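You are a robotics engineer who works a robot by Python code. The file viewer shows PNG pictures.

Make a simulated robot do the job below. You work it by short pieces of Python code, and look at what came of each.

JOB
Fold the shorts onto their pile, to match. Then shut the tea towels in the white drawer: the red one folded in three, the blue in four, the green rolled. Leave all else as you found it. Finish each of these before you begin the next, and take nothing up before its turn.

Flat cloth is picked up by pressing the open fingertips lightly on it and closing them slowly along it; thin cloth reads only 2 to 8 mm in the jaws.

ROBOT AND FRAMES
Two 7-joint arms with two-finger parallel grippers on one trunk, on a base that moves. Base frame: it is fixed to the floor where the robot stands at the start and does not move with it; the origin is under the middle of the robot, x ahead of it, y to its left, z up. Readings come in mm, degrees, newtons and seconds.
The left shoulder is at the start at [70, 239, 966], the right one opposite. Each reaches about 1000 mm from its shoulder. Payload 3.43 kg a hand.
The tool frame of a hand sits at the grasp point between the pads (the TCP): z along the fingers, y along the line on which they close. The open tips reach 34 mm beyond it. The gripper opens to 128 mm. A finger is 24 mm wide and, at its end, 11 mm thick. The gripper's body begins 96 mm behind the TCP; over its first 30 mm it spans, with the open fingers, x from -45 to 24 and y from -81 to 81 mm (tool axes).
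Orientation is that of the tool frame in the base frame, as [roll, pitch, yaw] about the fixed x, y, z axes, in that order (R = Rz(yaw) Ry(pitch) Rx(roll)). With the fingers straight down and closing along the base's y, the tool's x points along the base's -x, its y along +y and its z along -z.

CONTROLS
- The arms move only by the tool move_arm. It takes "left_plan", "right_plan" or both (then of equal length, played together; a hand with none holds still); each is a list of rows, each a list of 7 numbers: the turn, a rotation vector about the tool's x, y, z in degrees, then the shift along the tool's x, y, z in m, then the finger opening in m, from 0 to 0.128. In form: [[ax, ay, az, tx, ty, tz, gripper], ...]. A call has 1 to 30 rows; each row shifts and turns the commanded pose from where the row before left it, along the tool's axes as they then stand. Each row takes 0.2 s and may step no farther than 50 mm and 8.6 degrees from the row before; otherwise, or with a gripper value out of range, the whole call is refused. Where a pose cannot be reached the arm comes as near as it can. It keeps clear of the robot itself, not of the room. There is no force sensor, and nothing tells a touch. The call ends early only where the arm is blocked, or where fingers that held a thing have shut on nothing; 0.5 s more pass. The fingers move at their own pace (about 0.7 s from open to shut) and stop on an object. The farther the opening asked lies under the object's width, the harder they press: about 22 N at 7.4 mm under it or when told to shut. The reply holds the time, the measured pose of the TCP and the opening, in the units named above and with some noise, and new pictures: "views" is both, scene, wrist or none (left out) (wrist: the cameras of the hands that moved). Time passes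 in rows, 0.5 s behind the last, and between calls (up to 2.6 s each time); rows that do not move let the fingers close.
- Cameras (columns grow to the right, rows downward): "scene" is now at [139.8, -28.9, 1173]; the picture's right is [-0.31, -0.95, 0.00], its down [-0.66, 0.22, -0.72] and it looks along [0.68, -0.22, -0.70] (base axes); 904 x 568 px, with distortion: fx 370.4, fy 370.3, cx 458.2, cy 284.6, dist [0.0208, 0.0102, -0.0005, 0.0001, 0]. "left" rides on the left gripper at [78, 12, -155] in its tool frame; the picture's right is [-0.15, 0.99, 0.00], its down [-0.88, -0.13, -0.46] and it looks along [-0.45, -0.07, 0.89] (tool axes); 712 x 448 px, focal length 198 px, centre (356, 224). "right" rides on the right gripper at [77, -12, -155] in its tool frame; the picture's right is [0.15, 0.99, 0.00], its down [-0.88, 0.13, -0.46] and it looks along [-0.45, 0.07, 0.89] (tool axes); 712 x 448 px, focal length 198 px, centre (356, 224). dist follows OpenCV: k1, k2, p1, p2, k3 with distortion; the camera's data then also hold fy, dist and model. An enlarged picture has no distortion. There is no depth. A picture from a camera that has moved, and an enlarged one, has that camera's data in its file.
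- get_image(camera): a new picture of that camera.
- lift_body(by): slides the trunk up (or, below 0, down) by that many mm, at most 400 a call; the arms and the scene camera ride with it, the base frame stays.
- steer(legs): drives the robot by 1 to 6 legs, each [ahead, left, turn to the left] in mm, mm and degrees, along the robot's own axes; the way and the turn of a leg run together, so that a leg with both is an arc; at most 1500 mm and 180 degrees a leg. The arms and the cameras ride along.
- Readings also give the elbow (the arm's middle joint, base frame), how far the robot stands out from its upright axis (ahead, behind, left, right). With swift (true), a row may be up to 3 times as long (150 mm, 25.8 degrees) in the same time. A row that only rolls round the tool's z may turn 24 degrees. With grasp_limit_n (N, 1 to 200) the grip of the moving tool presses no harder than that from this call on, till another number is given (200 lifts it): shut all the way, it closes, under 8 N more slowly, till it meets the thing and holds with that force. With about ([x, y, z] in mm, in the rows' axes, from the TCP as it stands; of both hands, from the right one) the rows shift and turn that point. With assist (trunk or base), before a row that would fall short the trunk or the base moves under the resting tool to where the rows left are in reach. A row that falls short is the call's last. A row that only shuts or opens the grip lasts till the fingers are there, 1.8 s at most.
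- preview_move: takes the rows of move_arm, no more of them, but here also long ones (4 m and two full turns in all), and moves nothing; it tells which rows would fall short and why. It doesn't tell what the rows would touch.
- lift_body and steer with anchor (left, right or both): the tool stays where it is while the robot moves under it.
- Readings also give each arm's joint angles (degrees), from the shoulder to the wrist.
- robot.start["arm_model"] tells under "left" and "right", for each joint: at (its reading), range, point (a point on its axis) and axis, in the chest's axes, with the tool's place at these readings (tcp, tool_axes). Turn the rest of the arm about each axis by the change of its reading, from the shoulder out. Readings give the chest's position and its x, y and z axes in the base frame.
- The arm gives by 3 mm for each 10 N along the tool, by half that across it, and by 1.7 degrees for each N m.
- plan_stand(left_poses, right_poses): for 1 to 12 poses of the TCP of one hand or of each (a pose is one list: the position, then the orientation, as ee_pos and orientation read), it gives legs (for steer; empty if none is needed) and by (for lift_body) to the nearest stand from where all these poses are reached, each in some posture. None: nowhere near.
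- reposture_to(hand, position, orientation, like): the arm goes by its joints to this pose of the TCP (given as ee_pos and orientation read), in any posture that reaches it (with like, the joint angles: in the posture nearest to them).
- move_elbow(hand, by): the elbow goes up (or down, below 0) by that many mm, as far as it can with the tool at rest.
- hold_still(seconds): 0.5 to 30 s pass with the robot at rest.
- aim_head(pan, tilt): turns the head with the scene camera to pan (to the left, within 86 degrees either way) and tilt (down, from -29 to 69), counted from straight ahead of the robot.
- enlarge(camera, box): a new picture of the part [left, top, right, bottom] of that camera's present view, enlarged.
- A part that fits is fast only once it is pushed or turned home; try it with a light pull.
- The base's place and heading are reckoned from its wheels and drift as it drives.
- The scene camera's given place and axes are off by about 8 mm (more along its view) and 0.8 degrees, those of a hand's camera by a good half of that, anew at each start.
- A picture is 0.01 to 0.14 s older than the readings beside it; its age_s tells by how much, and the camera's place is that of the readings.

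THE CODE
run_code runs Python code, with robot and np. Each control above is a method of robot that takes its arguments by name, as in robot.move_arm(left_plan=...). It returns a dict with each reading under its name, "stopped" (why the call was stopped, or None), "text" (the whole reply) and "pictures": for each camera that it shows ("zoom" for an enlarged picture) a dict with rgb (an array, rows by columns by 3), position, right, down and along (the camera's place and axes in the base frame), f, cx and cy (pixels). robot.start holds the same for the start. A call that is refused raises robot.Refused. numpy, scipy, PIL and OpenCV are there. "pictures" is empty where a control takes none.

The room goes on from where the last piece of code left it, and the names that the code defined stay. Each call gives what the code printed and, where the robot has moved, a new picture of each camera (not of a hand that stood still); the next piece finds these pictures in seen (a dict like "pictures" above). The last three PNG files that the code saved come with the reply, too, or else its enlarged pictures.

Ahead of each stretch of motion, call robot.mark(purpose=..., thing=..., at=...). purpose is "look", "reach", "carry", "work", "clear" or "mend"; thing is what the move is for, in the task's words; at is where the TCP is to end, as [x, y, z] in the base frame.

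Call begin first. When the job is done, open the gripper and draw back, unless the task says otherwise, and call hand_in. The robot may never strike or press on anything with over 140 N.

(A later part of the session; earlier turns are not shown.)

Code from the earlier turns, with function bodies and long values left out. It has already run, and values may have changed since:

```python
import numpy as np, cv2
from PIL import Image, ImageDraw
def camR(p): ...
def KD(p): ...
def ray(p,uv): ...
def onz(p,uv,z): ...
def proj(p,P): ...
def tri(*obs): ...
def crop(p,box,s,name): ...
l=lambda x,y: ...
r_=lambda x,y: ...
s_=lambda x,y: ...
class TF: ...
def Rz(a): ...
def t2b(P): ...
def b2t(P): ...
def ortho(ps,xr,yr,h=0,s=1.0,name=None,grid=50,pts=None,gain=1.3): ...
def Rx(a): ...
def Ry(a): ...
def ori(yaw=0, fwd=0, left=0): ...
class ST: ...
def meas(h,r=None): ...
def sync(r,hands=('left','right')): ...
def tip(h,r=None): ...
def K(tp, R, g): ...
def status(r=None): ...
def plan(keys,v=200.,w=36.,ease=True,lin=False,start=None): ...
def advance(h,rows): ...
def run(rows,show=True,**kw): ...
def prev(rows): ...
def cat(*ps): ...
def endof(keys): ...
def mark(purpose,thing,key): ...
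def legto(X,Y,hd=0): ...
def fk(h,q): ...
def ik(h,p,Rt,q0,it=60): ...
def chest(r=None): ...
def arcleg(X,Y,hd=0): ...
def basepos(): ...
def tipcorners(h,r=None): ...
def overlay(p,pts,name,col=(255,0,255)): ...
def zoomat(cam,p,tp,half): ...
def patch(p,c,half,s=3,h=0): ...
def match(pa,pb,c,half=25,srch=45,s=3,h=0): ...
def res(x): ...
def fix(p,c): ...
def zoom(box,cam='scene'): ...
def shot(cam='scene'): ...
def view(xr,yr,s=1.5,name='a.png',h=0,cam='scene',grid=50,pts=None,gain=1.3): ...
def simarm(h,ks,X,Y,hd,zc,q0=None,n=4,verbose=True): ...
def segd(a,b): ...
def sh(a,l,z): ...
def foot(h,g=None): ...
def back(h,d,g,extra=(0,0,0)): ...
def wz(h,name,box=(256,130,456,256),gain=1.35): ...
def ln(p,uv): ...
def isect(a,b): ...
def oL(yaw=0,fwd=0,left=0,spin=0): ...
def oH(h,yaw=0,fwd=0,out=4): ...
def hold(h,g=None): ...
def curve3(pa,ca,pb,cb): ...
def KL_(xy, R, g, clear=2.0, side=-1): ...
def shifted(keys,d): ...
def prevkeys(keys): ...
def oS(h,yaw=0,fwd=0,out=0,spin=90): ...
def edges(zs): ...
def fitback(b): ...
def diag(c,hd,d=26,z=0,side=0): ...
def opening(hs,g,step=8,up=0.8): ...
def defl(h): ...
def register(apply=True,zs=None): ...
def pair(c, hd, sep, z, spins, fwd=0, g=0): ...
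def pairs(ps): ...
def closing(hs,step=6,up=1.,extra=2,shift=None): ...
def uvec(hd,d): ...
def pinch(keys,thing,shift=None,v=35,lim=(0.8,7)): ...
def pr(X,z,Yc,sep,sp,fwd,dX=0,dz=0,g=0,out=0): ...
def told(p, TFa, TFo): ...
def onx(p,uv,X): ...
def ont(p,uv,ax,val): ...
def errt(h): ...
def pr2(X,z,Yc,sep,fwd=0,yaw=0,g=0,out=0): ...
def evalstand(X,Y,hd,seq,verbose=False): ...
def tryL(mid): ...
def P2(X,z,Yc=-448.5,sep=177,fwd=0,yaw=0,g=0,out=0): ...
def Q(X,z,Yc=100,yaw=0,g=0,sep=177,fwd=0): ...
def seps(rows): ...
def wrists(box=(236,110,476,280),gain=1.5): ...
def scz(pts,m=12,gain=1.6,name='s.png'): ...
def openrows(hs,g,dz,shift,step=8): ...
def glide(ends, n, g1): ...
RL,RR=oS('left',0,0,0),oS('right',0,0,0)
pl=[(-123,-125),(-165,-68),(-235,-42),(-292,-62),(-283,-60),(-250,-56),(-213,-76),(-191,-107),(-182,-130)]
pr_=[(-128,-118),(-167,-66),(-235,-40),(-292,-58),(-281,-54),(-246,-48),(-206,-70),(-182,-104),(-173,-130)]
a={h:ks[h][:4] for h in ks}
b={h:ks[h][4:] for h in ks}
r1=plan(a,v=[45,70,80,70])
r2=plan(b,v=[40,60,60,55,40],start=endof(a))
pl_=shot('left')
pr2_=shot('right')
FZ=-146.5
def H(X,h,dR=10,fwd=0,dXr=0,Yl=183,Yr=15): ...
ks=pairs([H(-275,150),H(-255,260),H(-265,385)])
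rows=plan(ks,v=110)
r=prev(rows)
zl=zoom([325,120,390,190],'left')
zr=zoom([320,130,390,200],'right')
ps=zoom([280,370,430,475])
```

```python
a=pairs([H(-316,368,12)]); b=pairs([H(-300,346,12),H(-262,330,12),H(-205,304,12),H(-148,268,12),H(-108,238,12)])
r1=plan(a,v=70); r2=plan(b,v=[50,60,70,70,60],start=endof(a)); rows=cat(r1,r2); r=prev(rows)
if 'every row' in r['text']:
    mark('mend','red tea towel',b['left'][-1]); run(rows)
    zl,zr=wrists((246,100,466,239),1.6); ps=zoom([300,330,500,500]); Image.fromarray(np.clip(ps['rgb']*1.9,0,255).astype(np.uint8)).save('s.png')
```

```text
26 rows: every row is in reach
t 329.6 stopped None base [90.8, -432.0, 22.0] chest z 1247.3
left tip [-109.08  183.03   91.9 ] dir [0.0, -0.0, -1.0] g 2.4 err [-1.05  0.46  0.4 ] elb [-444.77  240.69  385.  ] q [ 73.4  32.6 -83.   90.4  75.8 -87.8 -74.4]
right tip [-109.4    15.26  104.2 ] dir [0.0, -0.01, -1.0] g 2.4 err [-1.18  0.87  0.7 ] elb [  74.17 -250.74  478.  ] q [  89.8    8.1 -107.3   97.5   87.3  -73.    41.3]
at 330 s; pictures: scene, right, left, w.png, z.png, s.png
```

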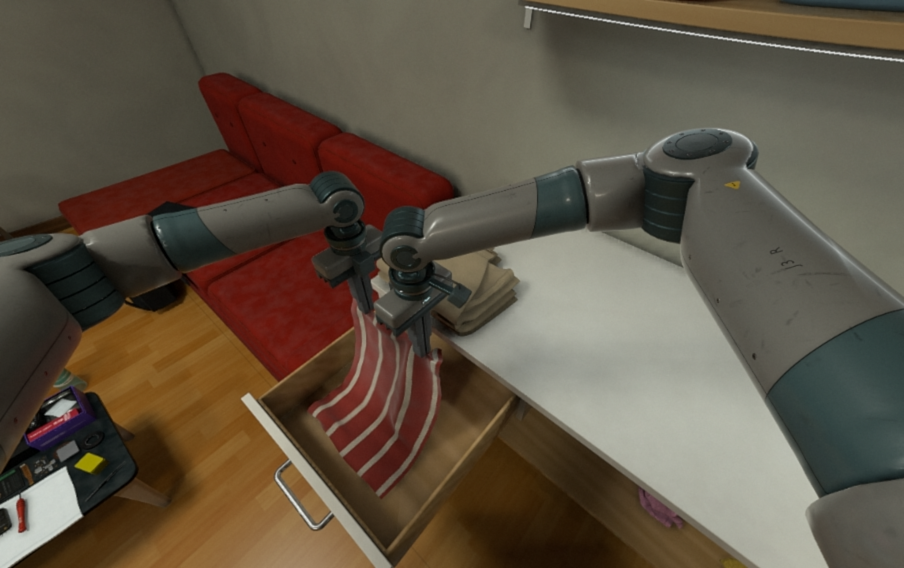

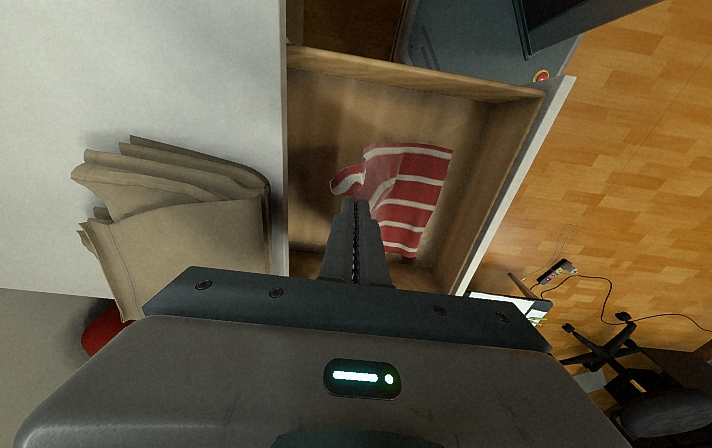

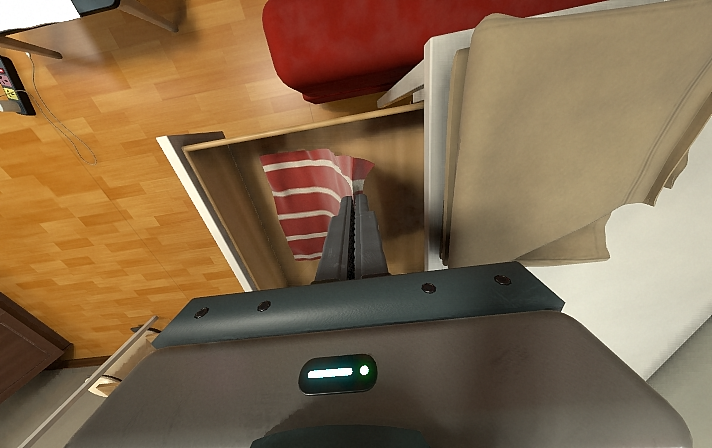

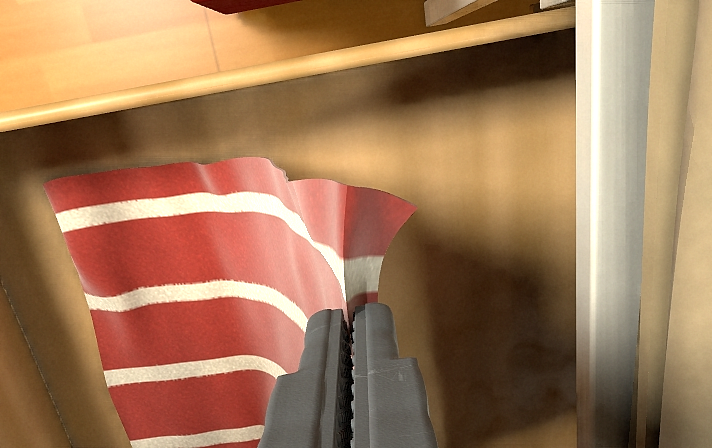

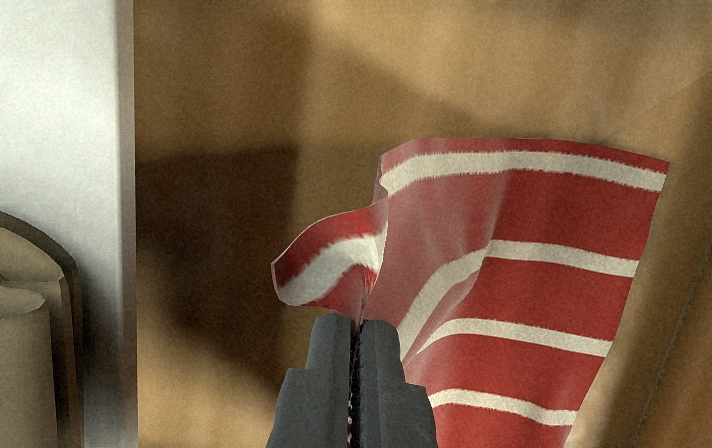

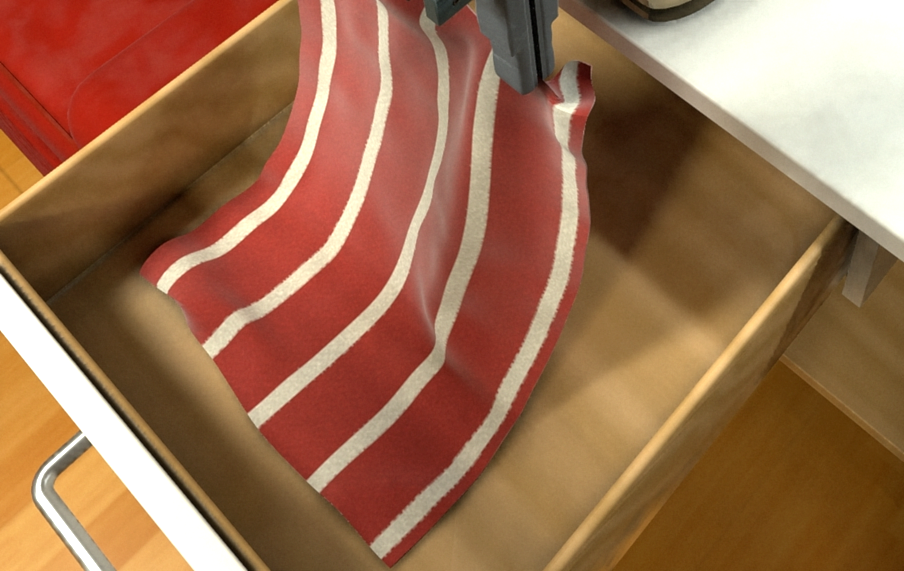

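```python
for obs in ([(zl,(45,180)),(ps,(138,270))],[(zr,(670,163)),(ps,(391,566))]):
    X,e=tri(*obs); print(b2t(X),e)
for uv in ((163,292),(208,354),(255,425),(314,487),(378,555)): print(uv,ont(ps,uv,2,-143).round())
help(curve3)
```

```text
[-300.81  226.05 -140.48] [0.1, 0.1]
[-306.2   -45.69 -140.1 ] [1.2, 1.2]
(163, 292) [-298.  201. -143.]
(208, 354) [-303.  142. -143.]
(255, 425) [-310.   81. -143.]
(314, 487) [-308.   23. -143.]
(378, 555) [-307.  -36. -143.]
Help on function curve3:

curve3(pa, ca, pb, cb)
at 330 s; pictures: none, as the robot has not moved
```

```python
b=pairs([H(-150,238,11),H(-188,226,11),H(-248,167,11),H(-306,110,11)])
rows=plan(b,v=[60,60,65,55]); r=prev(rows)
if 'every row' in r['text']:
    mark('work','red tea towel',b['left'][-1]); run(rows)
    zl,zr=wrists((216,100,516,289),1.6); ps=zoom([300,340,480,500]); Image.fromarray(np.clip(ps['rgb']*1.9,0,255).astype(np.uint8)).save('s.png')
```

```text
22 rows: every row is in reach
t 334.6 stopped None base [90.8, -432.0, 22.0] chest z 1247.8
left tip [-307.12  182.96  -35.7 ] dir [0.0, -0.0, -1.0] g 2.4 err [-1.11  0.41  0.8 ] elb [-622.31  248.63  343.  ] q [ 57.9  54.  -88.1 109.7  63.3 -74.  -72.4]
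right tip [-306.78   14.66  -25.  ] dir [0.0, -0.01, -1.0] g 2.4 err [-0.84  0.12  0.5 ] elb [ -47.6  -159.79  376.  ] q [  75.9  -12.2 -115.5   92.7   74.1  -69.1   62.4]
at 335 s; pictures: scene, right, left, w.png, z.png, s.png
```

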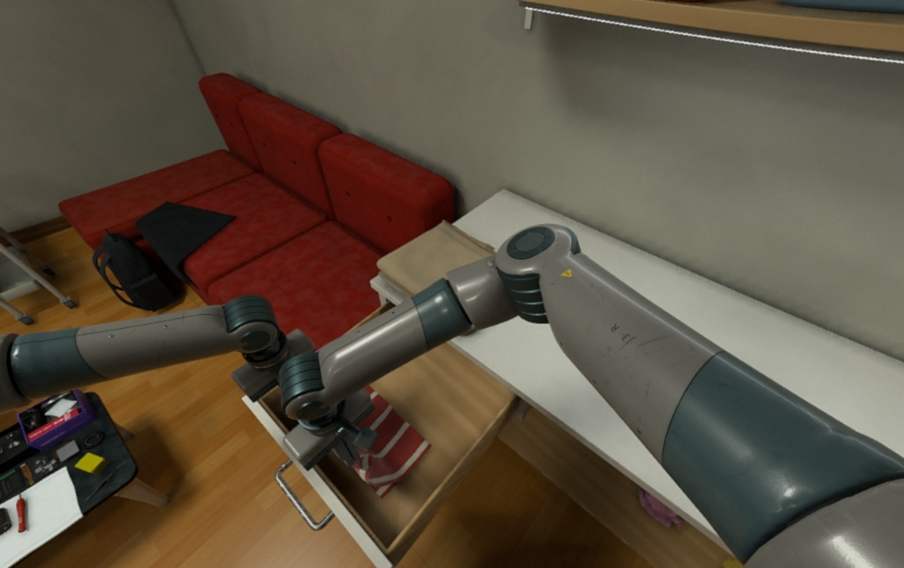

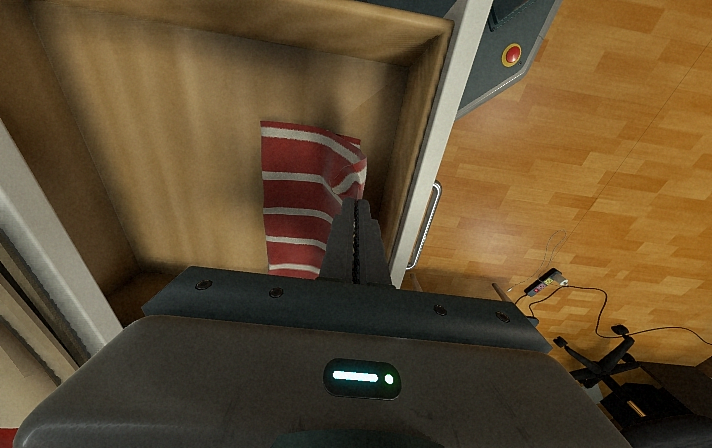

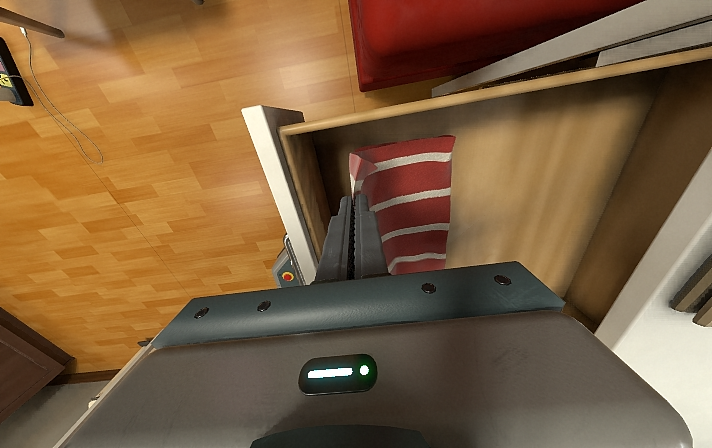

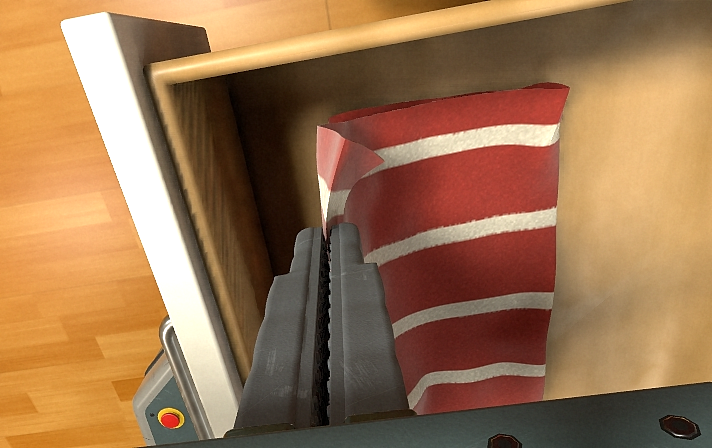

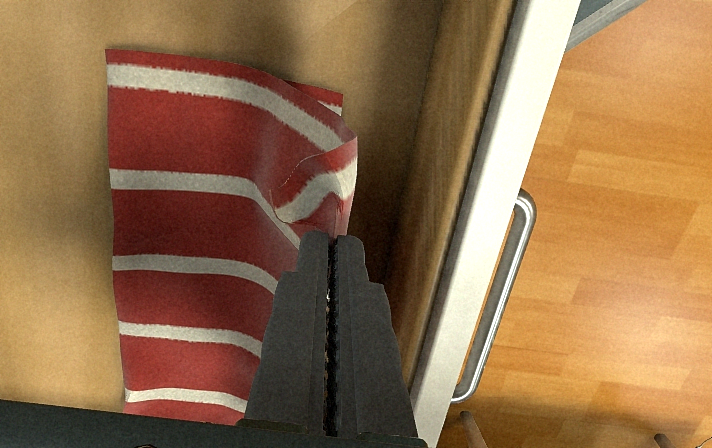

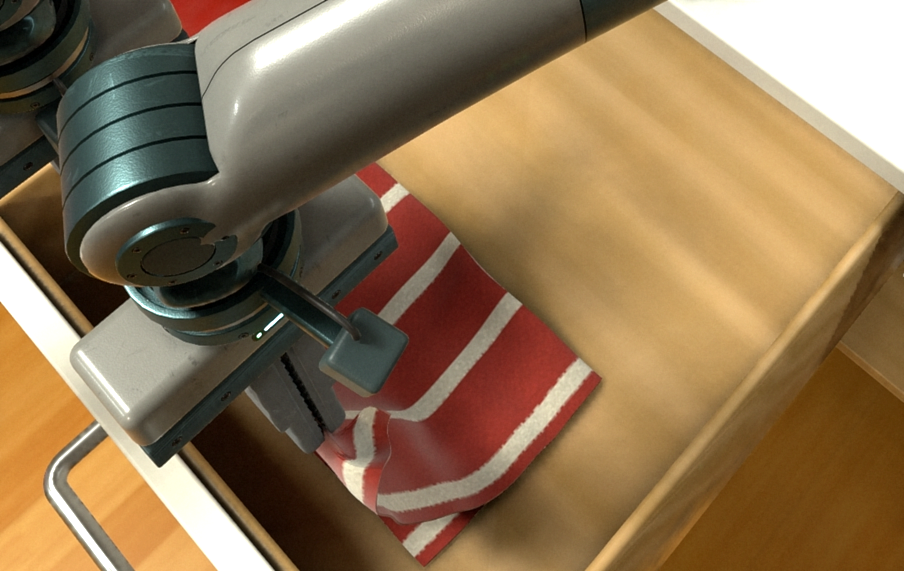

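```python
X,e=tri((zr,(106,50)),(ps,(602,378))); print('R fold',b2t(X),e)
X,e=tri((zr,(343,94)),(ps,(425,566))); print('R hem',b2t(X),e)
for a_,b_ in (((111,180),(513,300)),((114,263),(455,240)),((119,328),(404,192))): X,e=tri((zr,a_),(ps,b_)); print(b2t(X),e)
print('L fold',[ont(zl,(569,88),2,z) for z in(-138,-130)],[ont(zl,(557,218),2,z) for z in(-138,-130)])
X,e=tri((zl,(553,300)),(ps,(455,240))); print(b2t(X),e)
X,e=tri((zl,(557,218)),(ps,(404,192))); print(b2t(X),e)
```

```text
R fold [-163.07  -46.17 -153.91] [0.2, 0.2]
R hem [-306.69  -44.17 -149.64] [1.4, 1.4]
[-168.42   27.48 -139.51] [1.1, 1.1]
[-166.74   85.62 -138.96] [1.3, 1.3]
[-168.88  134.82 -133.69] [1.9, 1.9]
L fold [array([-164.38,  218.15, -138.  ]), array([-167.94,  219.26, -130.  ])] [array([-166.17,  140.57, -138.  ]), array([-169.67,  143.81, -130.  ])]
[-167.36   82.14 -133.94] [0.4, 0.4]
[-164.74  138.35 -143.33] [0.8, 0.8]
at 335 s; pictures: none, as the robot has not moved
```

```python
def H2(X,h,dR,dX): return H(X,h,dR,dXr=dX)
b=pairs([H2(-305,96,10,0),H2(-286,91,10,1),H2(-256,80,9,4),H2(-231,56,6,7),H2(-218,32,3,9),H2(-214,17,0,10)])
rows=plan(b,v=[35,45,55,55,45,30]); r=prev(rows)
if 'every row' in r['text']:
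    mark('work','red tea towel',b['left'][-1]); run(rows)
    zl,zr=wrists((246,120,466,259),1.8); ps=zoom([300,340,480,500]); Image.fromarray(np.clip(ps['rgb']*1.9,0,255).astype(np.uint8)).save('s.png')
```

```text
19 rows: every row is in reach
t 338.9 stopped None base [90.8, -432.0, 22.0] chest z 1247.8
left tip [-214.77  182.68 -129.1 ] dir [0.0, -0.0, -1.0] g 2.4 err [-0.87  0.03  0.4 ] elb [-523.51  217.45  282.  ] q [ 54.1  38.1 -88.6  86.9  61.5 -68.4 -77.7]
right tip [-204.56   14.64 -129.1 ] dir [0.0, -0.01, -1.0] g 2.4 err [-0.64  0.04  0.4 ] elb [ -18.52 -203.65  323.  ] q [  69.1   -5.3 -120.9   79.7   71.7  -59.7   47.3]
at 339 s; pictures: scene, right, left, w.png, z.png, s.png
```

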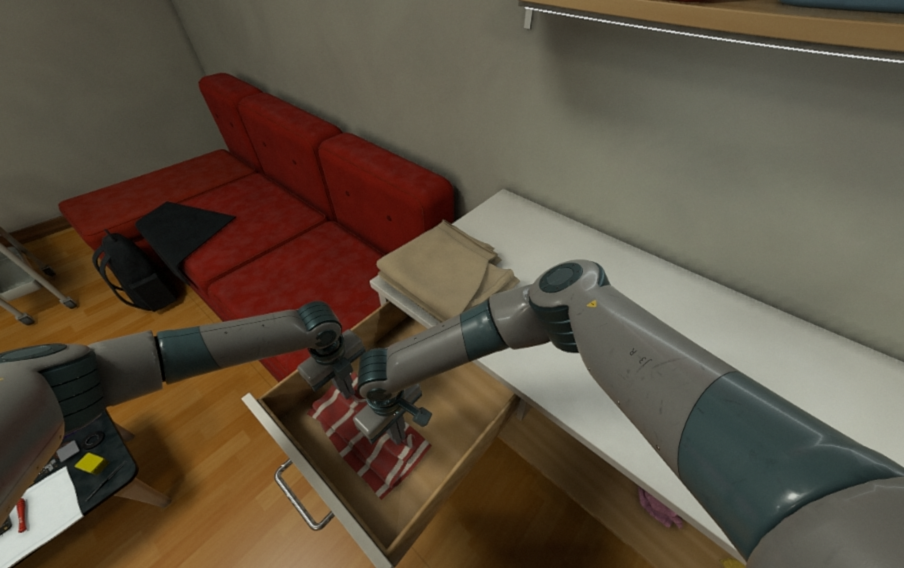

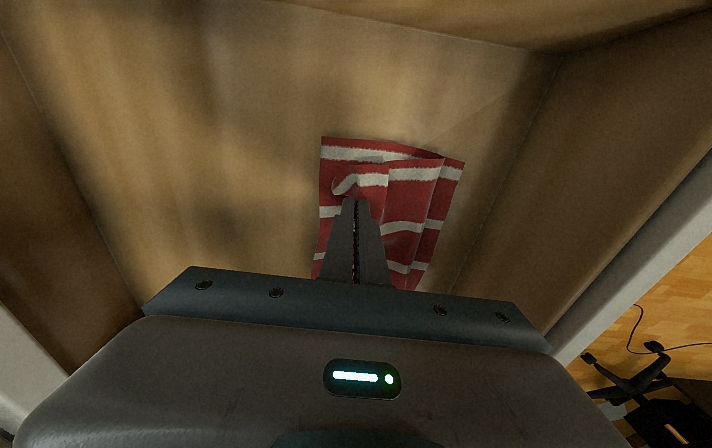

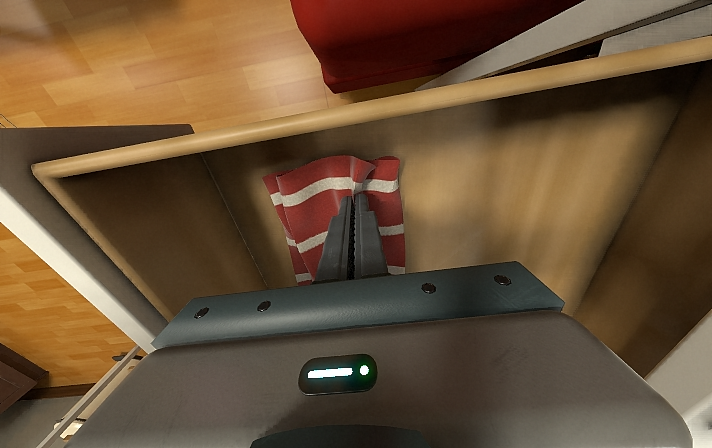

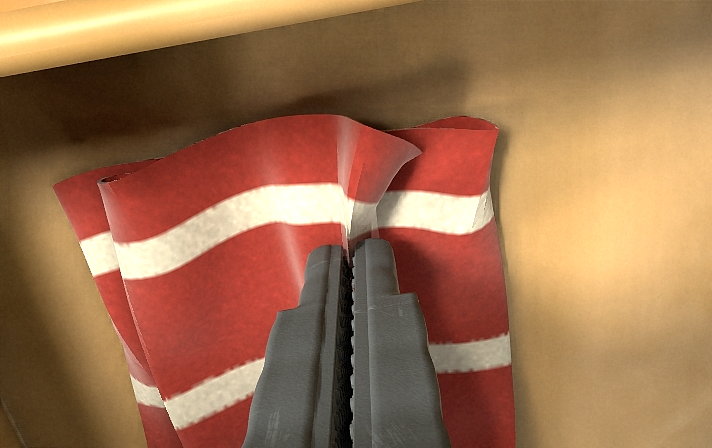

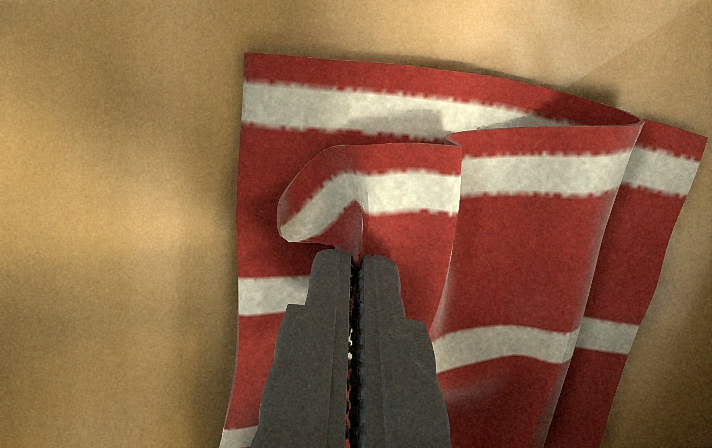

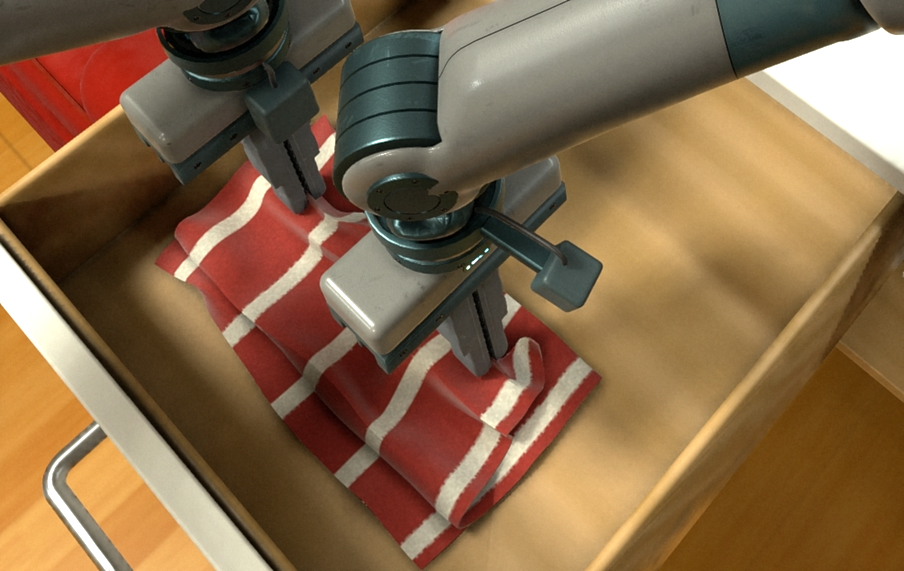

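```python
for n,obs in (('R N2',[(zr,(643,122)),(ps,(462,527))]),('R hem',[(zr,(707,138)),(ps,(420,568))]),('R wave',[(zr,(461,146)),(ps,(500,434))]),('R F',[(zr,(245,53)),(ps,(602,378))]),('L N2',[(zl,(98,181)),(ps,(174,232))]),('L hem',[(zl,(53,185)),(ps,(155,263))]),('L F',[(zl,(498,127)),(ps,(324,116))])):
    X,e=tri(*obs); print(n,b2t(X),e)
for uv in ((190,258),(243,313),(305,368),(367,437),(437,503)): print(uv,ont(ps,uv,2,-130).round())
```

```text
R N2 [-280.39  -48.81 -130.15] [2.4, 2.4]
R hem [-308.16  -44.67 -143.29] [0.7, 0.7]
R wave [-231.42  -32.13 -127.14] [0.8, 0.8]
R F [-163.82  -46.58 -151.7 ] [0.8, 0.8]
L N2 [-286.11  222.8  -131.77] [0.0, 0.0]
L hem [-305.76  221.38 -143.77] [0.4, 0.4]
L F [-166.48  219.64 -133.94] [0.5, 0.5]
(190, 258) [-290.  199. -130.]
(243, 313) [-288.  143. -130.]
(305, 368) [-284.   87. -130.]
(367, 437) [-284.   27. -130.]
(437, 503) [-281.  -31. -130.]
at 339 s; pictures: none, as the robot has not moved
```

```python
ks={'left':[K([-213,175,-132],RL,0),K([-213,173,-145.3],RL,0)],'right':[K([-200,7,-132],RR,0),K([-199,5,-145.3],RR,0)]}
mark('work','red tea towel',ks['left'][-1]); run(plan(ks,v=25),show=False); print(defl('left'),defl('right'))
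ST.g['left']=ST.g['right']=8
ends={'left':K([-191,173,-145.6],RL,48),'right':K([-181,5,-145.6],RR,42)}
run(glide(ends,7,{'left':48,'right':42})); print(defl('left'),defl('right'))
zl,zr=wrists((246,120,466,259),1.8); ps=zoom([300,340,480,500]); Image.fromarray(np.clip(ps['rgb']*1.9,0,255).astype(np.uint8)).save('s.png')
```

```text
3.099999999999909 5.399999999999977
t 342.6 stopped None base [90.8, -432.0, 22.0] chest z 1247.7
left tip [-193.09  172.58 -142.3 ] dir [-0.0, -0.0, -1.0] g 46.9 err [-2.09  0.35  3.3 ] elb [-498.08  208.32  273.  ] q [ 54.3  34.3 -89.7  82.6  61.8 -67.3 -77.7]
right tip [-183.06    5.04 -142.1 ] dir [-0.01, -0.0, -1.0] g 40.9 err [-1.76  0.66  3.5 ] elb [  -6.31 -217.4   316.  ] q [  68.1   -2.8 -121.1   79.2   70.9  -58.1   45. ]
3.2999999999999545 3.4999999999998863
at 345 s; pictures: scene, right, left, w.png, z.png, s.png
```

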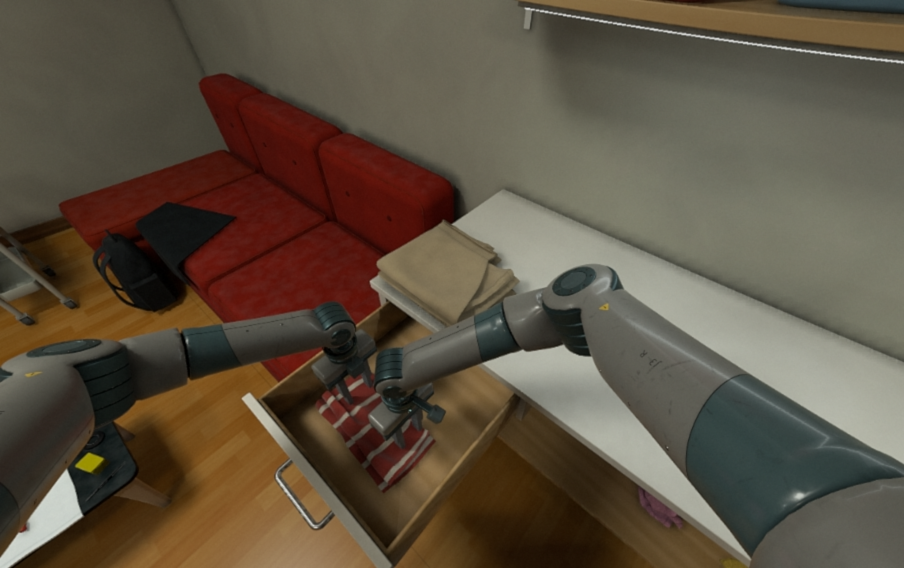

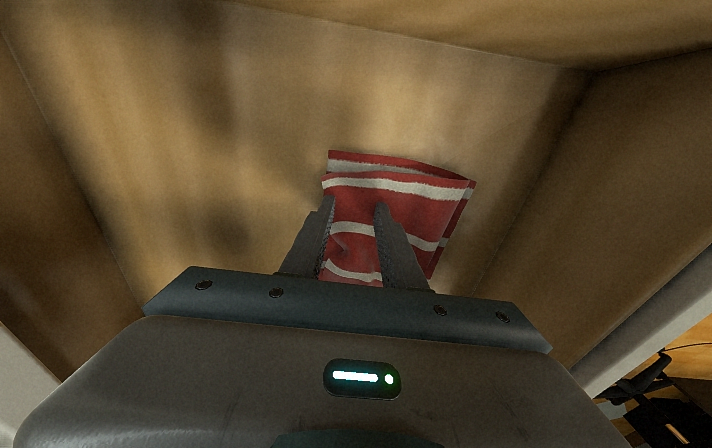

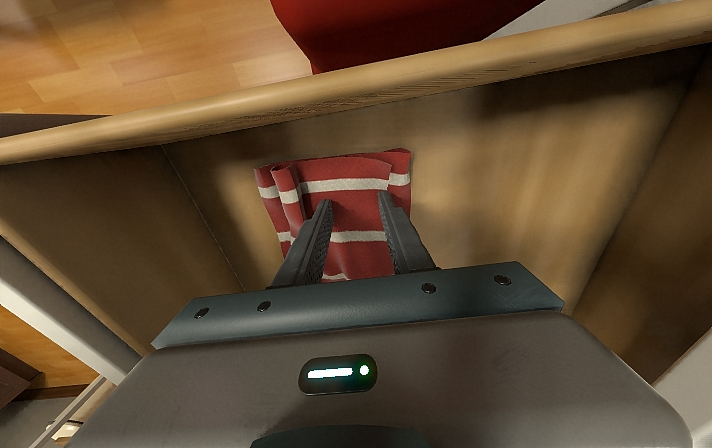

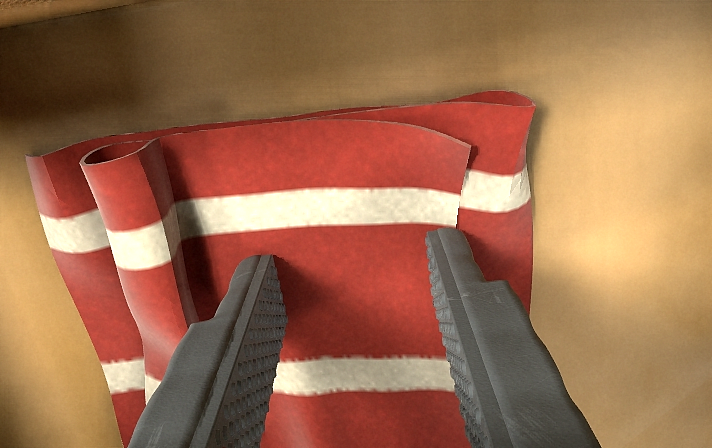

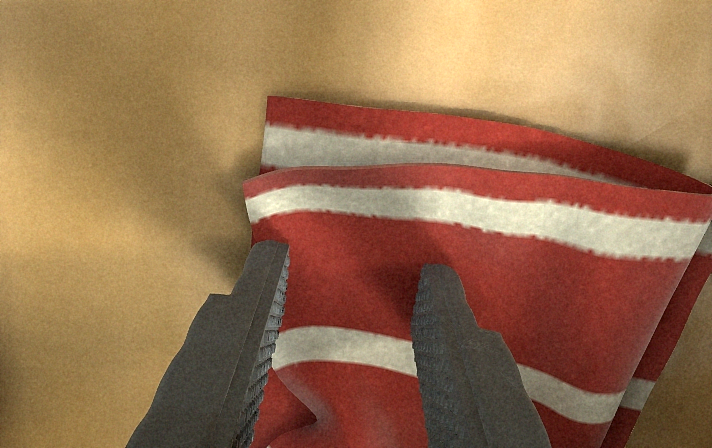

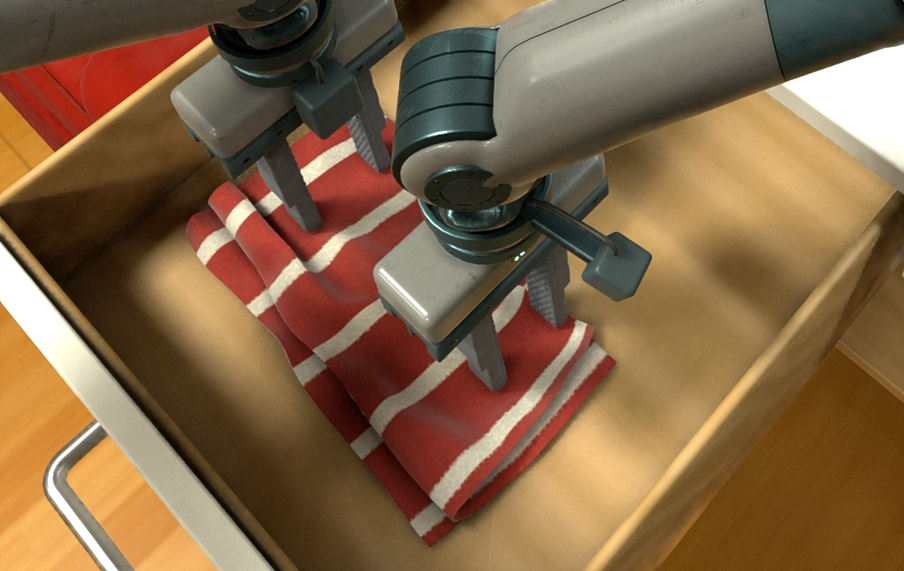

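```python
ks={'left':[K([-243,180,-144.6],RL,48),K([-246,180,-136],RL,48),K([-285,182,-136],RL,48),K([-297,182,-128],RL,48),K([-285,182,-70],RL,48)],
    'right':[K([-220,12,-144.6],RR,42),K([-222,12,-133],RR,42),K([-262,12,-131],RR,42),K([-275,12,-120],RR,42),K([-275,12,-70],RR,42)]}
a={h:ks[h][:1] for h in ks}; b={h:ks[h][1:] for h in ks}
rows=cat(plan(a,v=55),plan(b,v=[30,55,55,100],start=endof(a)))
mark('work','red tea towel',ks['left'][2]); run(rows)
zl,zr=wrists((236,100,496,264),1.8); ps=zoom([290,350,470,510]); Image.fromarray(np.clip(ps['rgb']*1.9,0,255).astype(np.uint8)).save('s.png')
```

```text
t 349.9 stopped None base [90.8, -432.0, 22.0] chest z 1247.9
left tip [-286.61  181.92  -69.2 ] dir [-0.0, -0.0, -1.0] g 47.9 err [-1.51  0.57  0.8 ] elb [-597.25  243.61  325.  ] q [ 56.6  49.9 -89.5 103.8  62.1 -71.4 -73.1]
right tip [-275.61   11.48  -69.4 ] dir [-0.0, -0.0, -1.0] g 41.6 err [-0.72 -0.23  0.6 ] elb [ -35.96 -177.97  349.  ] q [  72.4   -9.3 -117.8   89.1   71.1  -66.1   58.3]
at 350 s; pictures: scene, right, left, w.png, z.png, s.png
```

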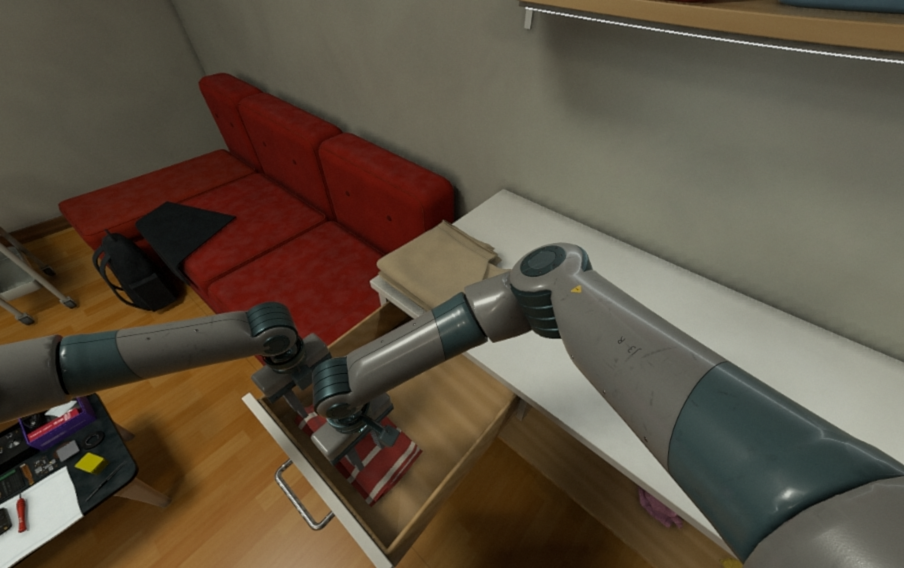

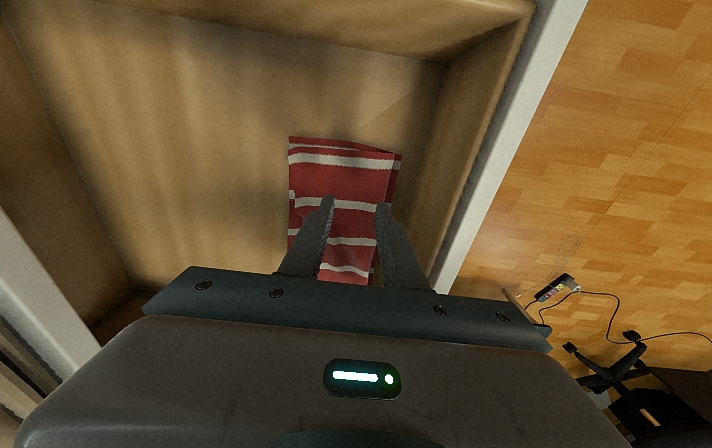

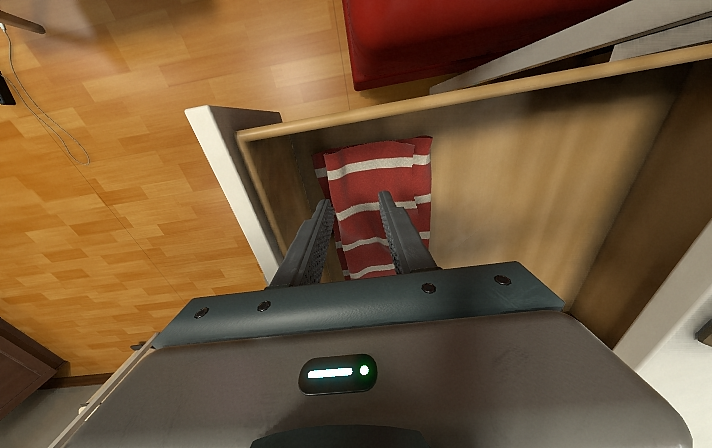

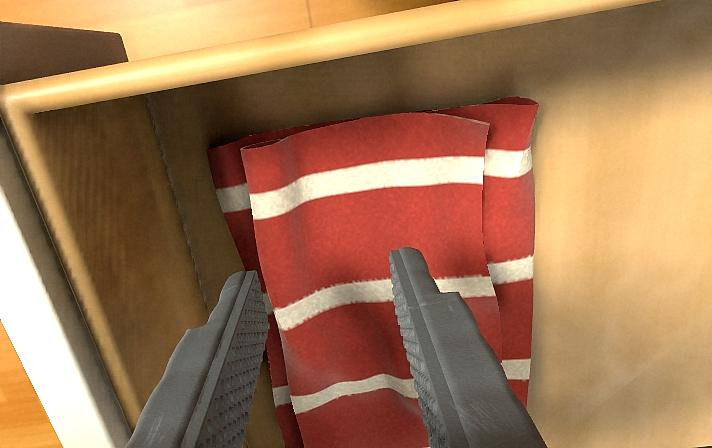

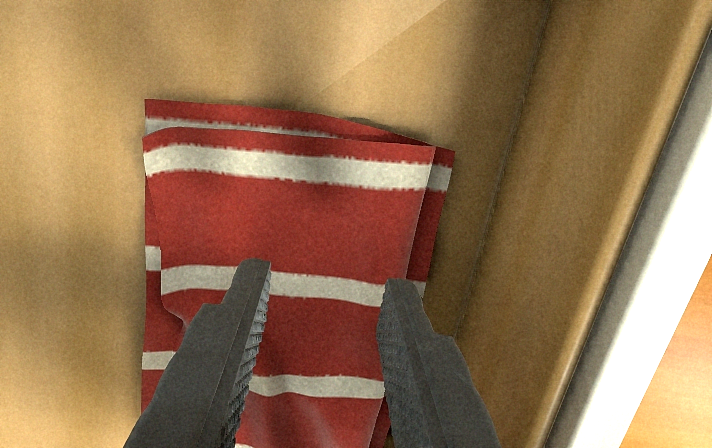

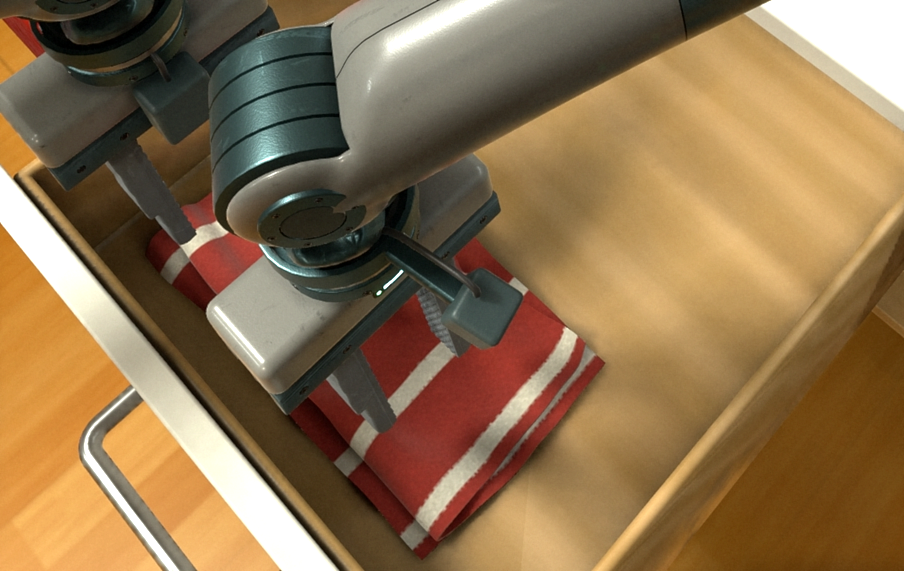

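```python
ks={'left':[K([-270,170,110],RL,46)],'right':[K([-265,0,110],RR,46)]}
mark('clear','red tea towel',ks['left'][-1]); run(plan(ks,v=200),show=False)
zs=view((-400,60),(-170,290),s=2,name='a.png',h=-138,grid=50,gain=1.7)
pw=[shot('left'),shot('right')]
o=[ortho(p,(-400,60),(-170,290),h=-138,s=1.2,grid=0) for p in pw]; Image.fromarray(np.hstack(o)).save('w.png')
leg=arcleg(-400,-510,-25); print(leg)
mark('reach','blue tea towel',K([190,-800,30],RL,46))
r=robot.steer(legs=[[float(x) for x in leg]]); sync(r); status(r); print(basepos())
```

```text
[60.48847271441979, -148.2353940152072, -66.24191956156207]
t 354.9 stopped None base [121.3, -579.0, -43.7] chest z 1247.5
left tip [ 186.49 -468.67  110.5 ] dir [-0.0, -0.0, -1.0] g 44.8 err [0. 0. 0.] elb [ 141.14 -133.09  401.  ] q [ 70.7  53.2 -82.3 117.8  76.2 -88.3 -67.4]
right tip [  33.34 -543.46  110.3 ] dir [-0.0, -0.0, -1.0] g 45.8 err [0. 0. 0.] elb [ -18.04 -866.53  472.  ] q [  88.8   -5.  -105.9  105.6   84.3  -75.2   63.1]
(array([-399.15, -508.1 ]), np.float64(-24.45808043843794))
at 355 s; pictures: scene, right, left, a.png, w.png
```

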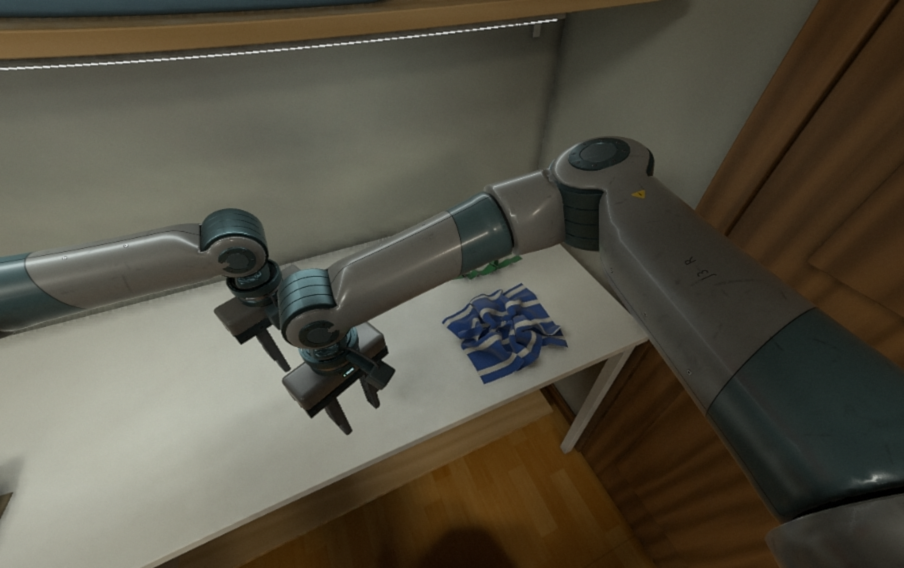

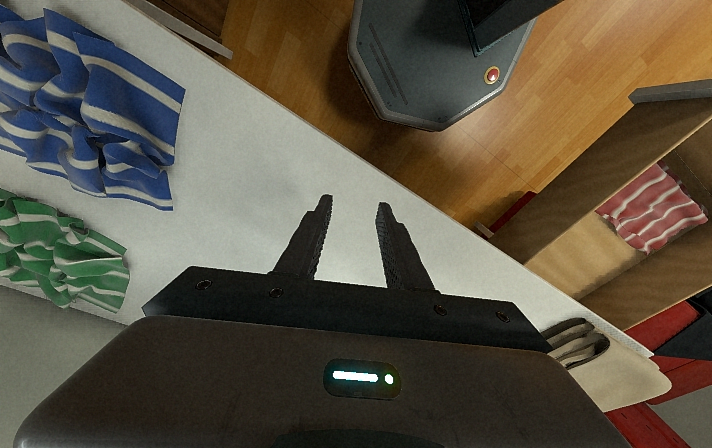

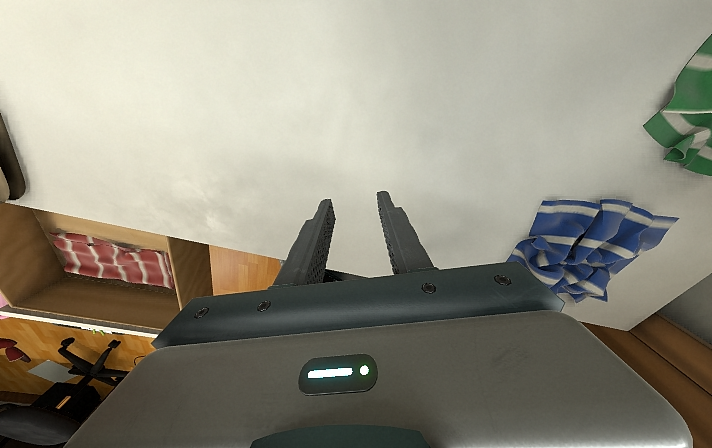

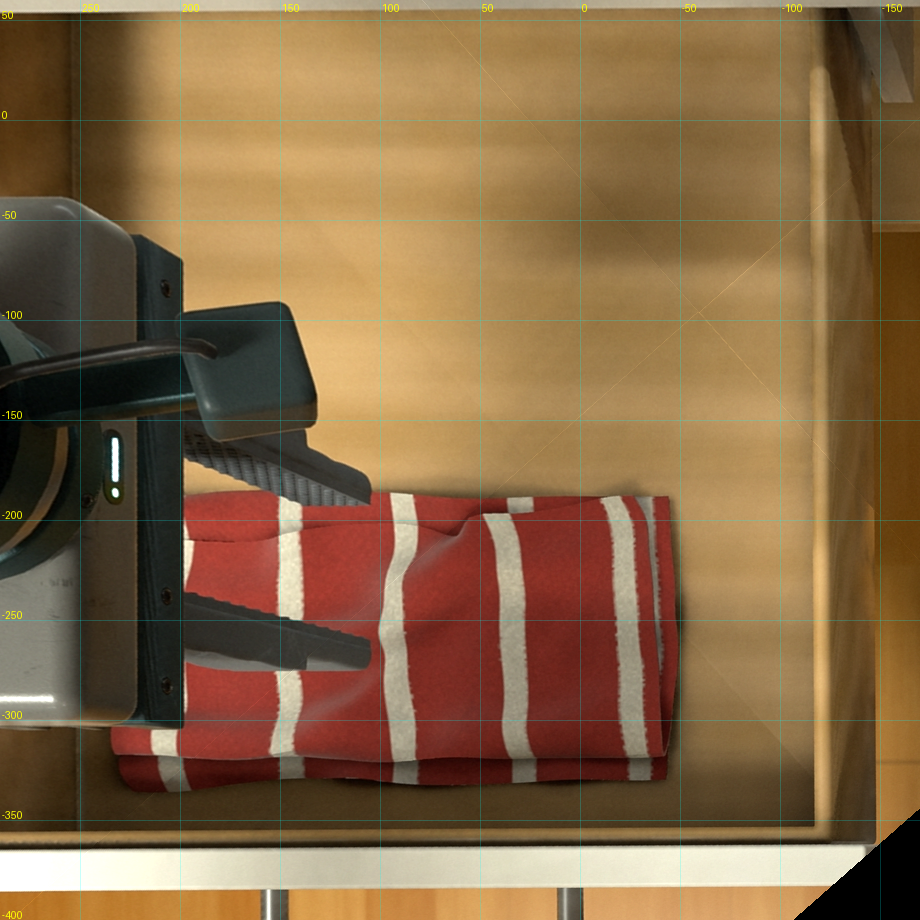

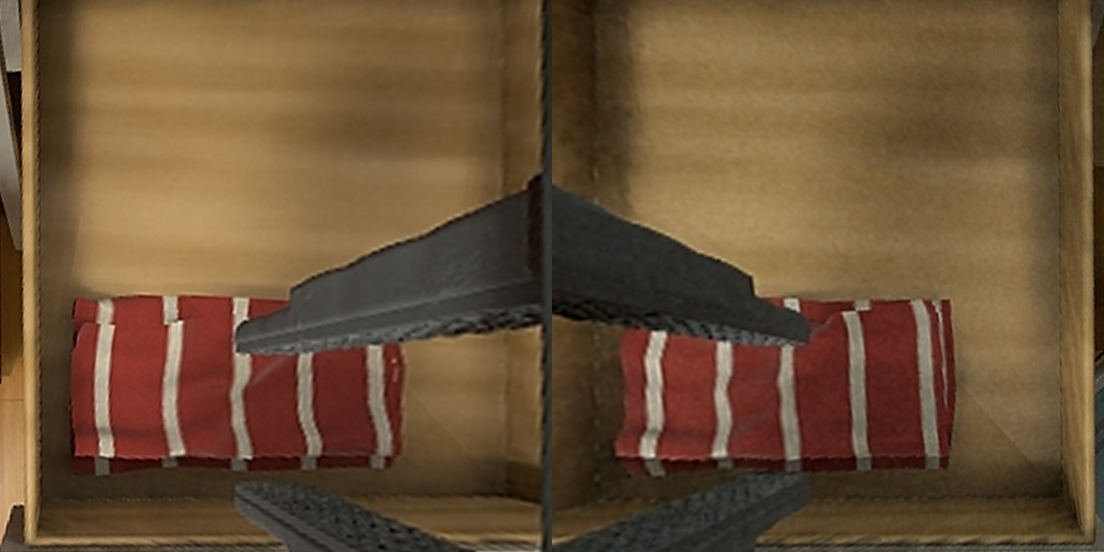

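```python
o0,a0=TF.o.copy(),TF.ang
zs=register(False)
zs=view((-30,330),(-1070,-720),s=2.6,name='a.png',h=4,grid=25,gain=1.6)
zr=zoom([0,0,300,230],'right'); Image.fromarray(np.clip(zr['rgb']*1.6,0,255).astype(np.uint8)).save('z.png')
ps=zoom([425,275,585,390]); Image.fromarray(np.clip(ps['rgb']*1.7,0,255).astype(np.uint8)).save('s.png')
```

```text
back slope -0.0082 X0 586.3 n 31 span 1000 dy [9.21]
at 355 s; pictures: a.png, z.png, s.png
```

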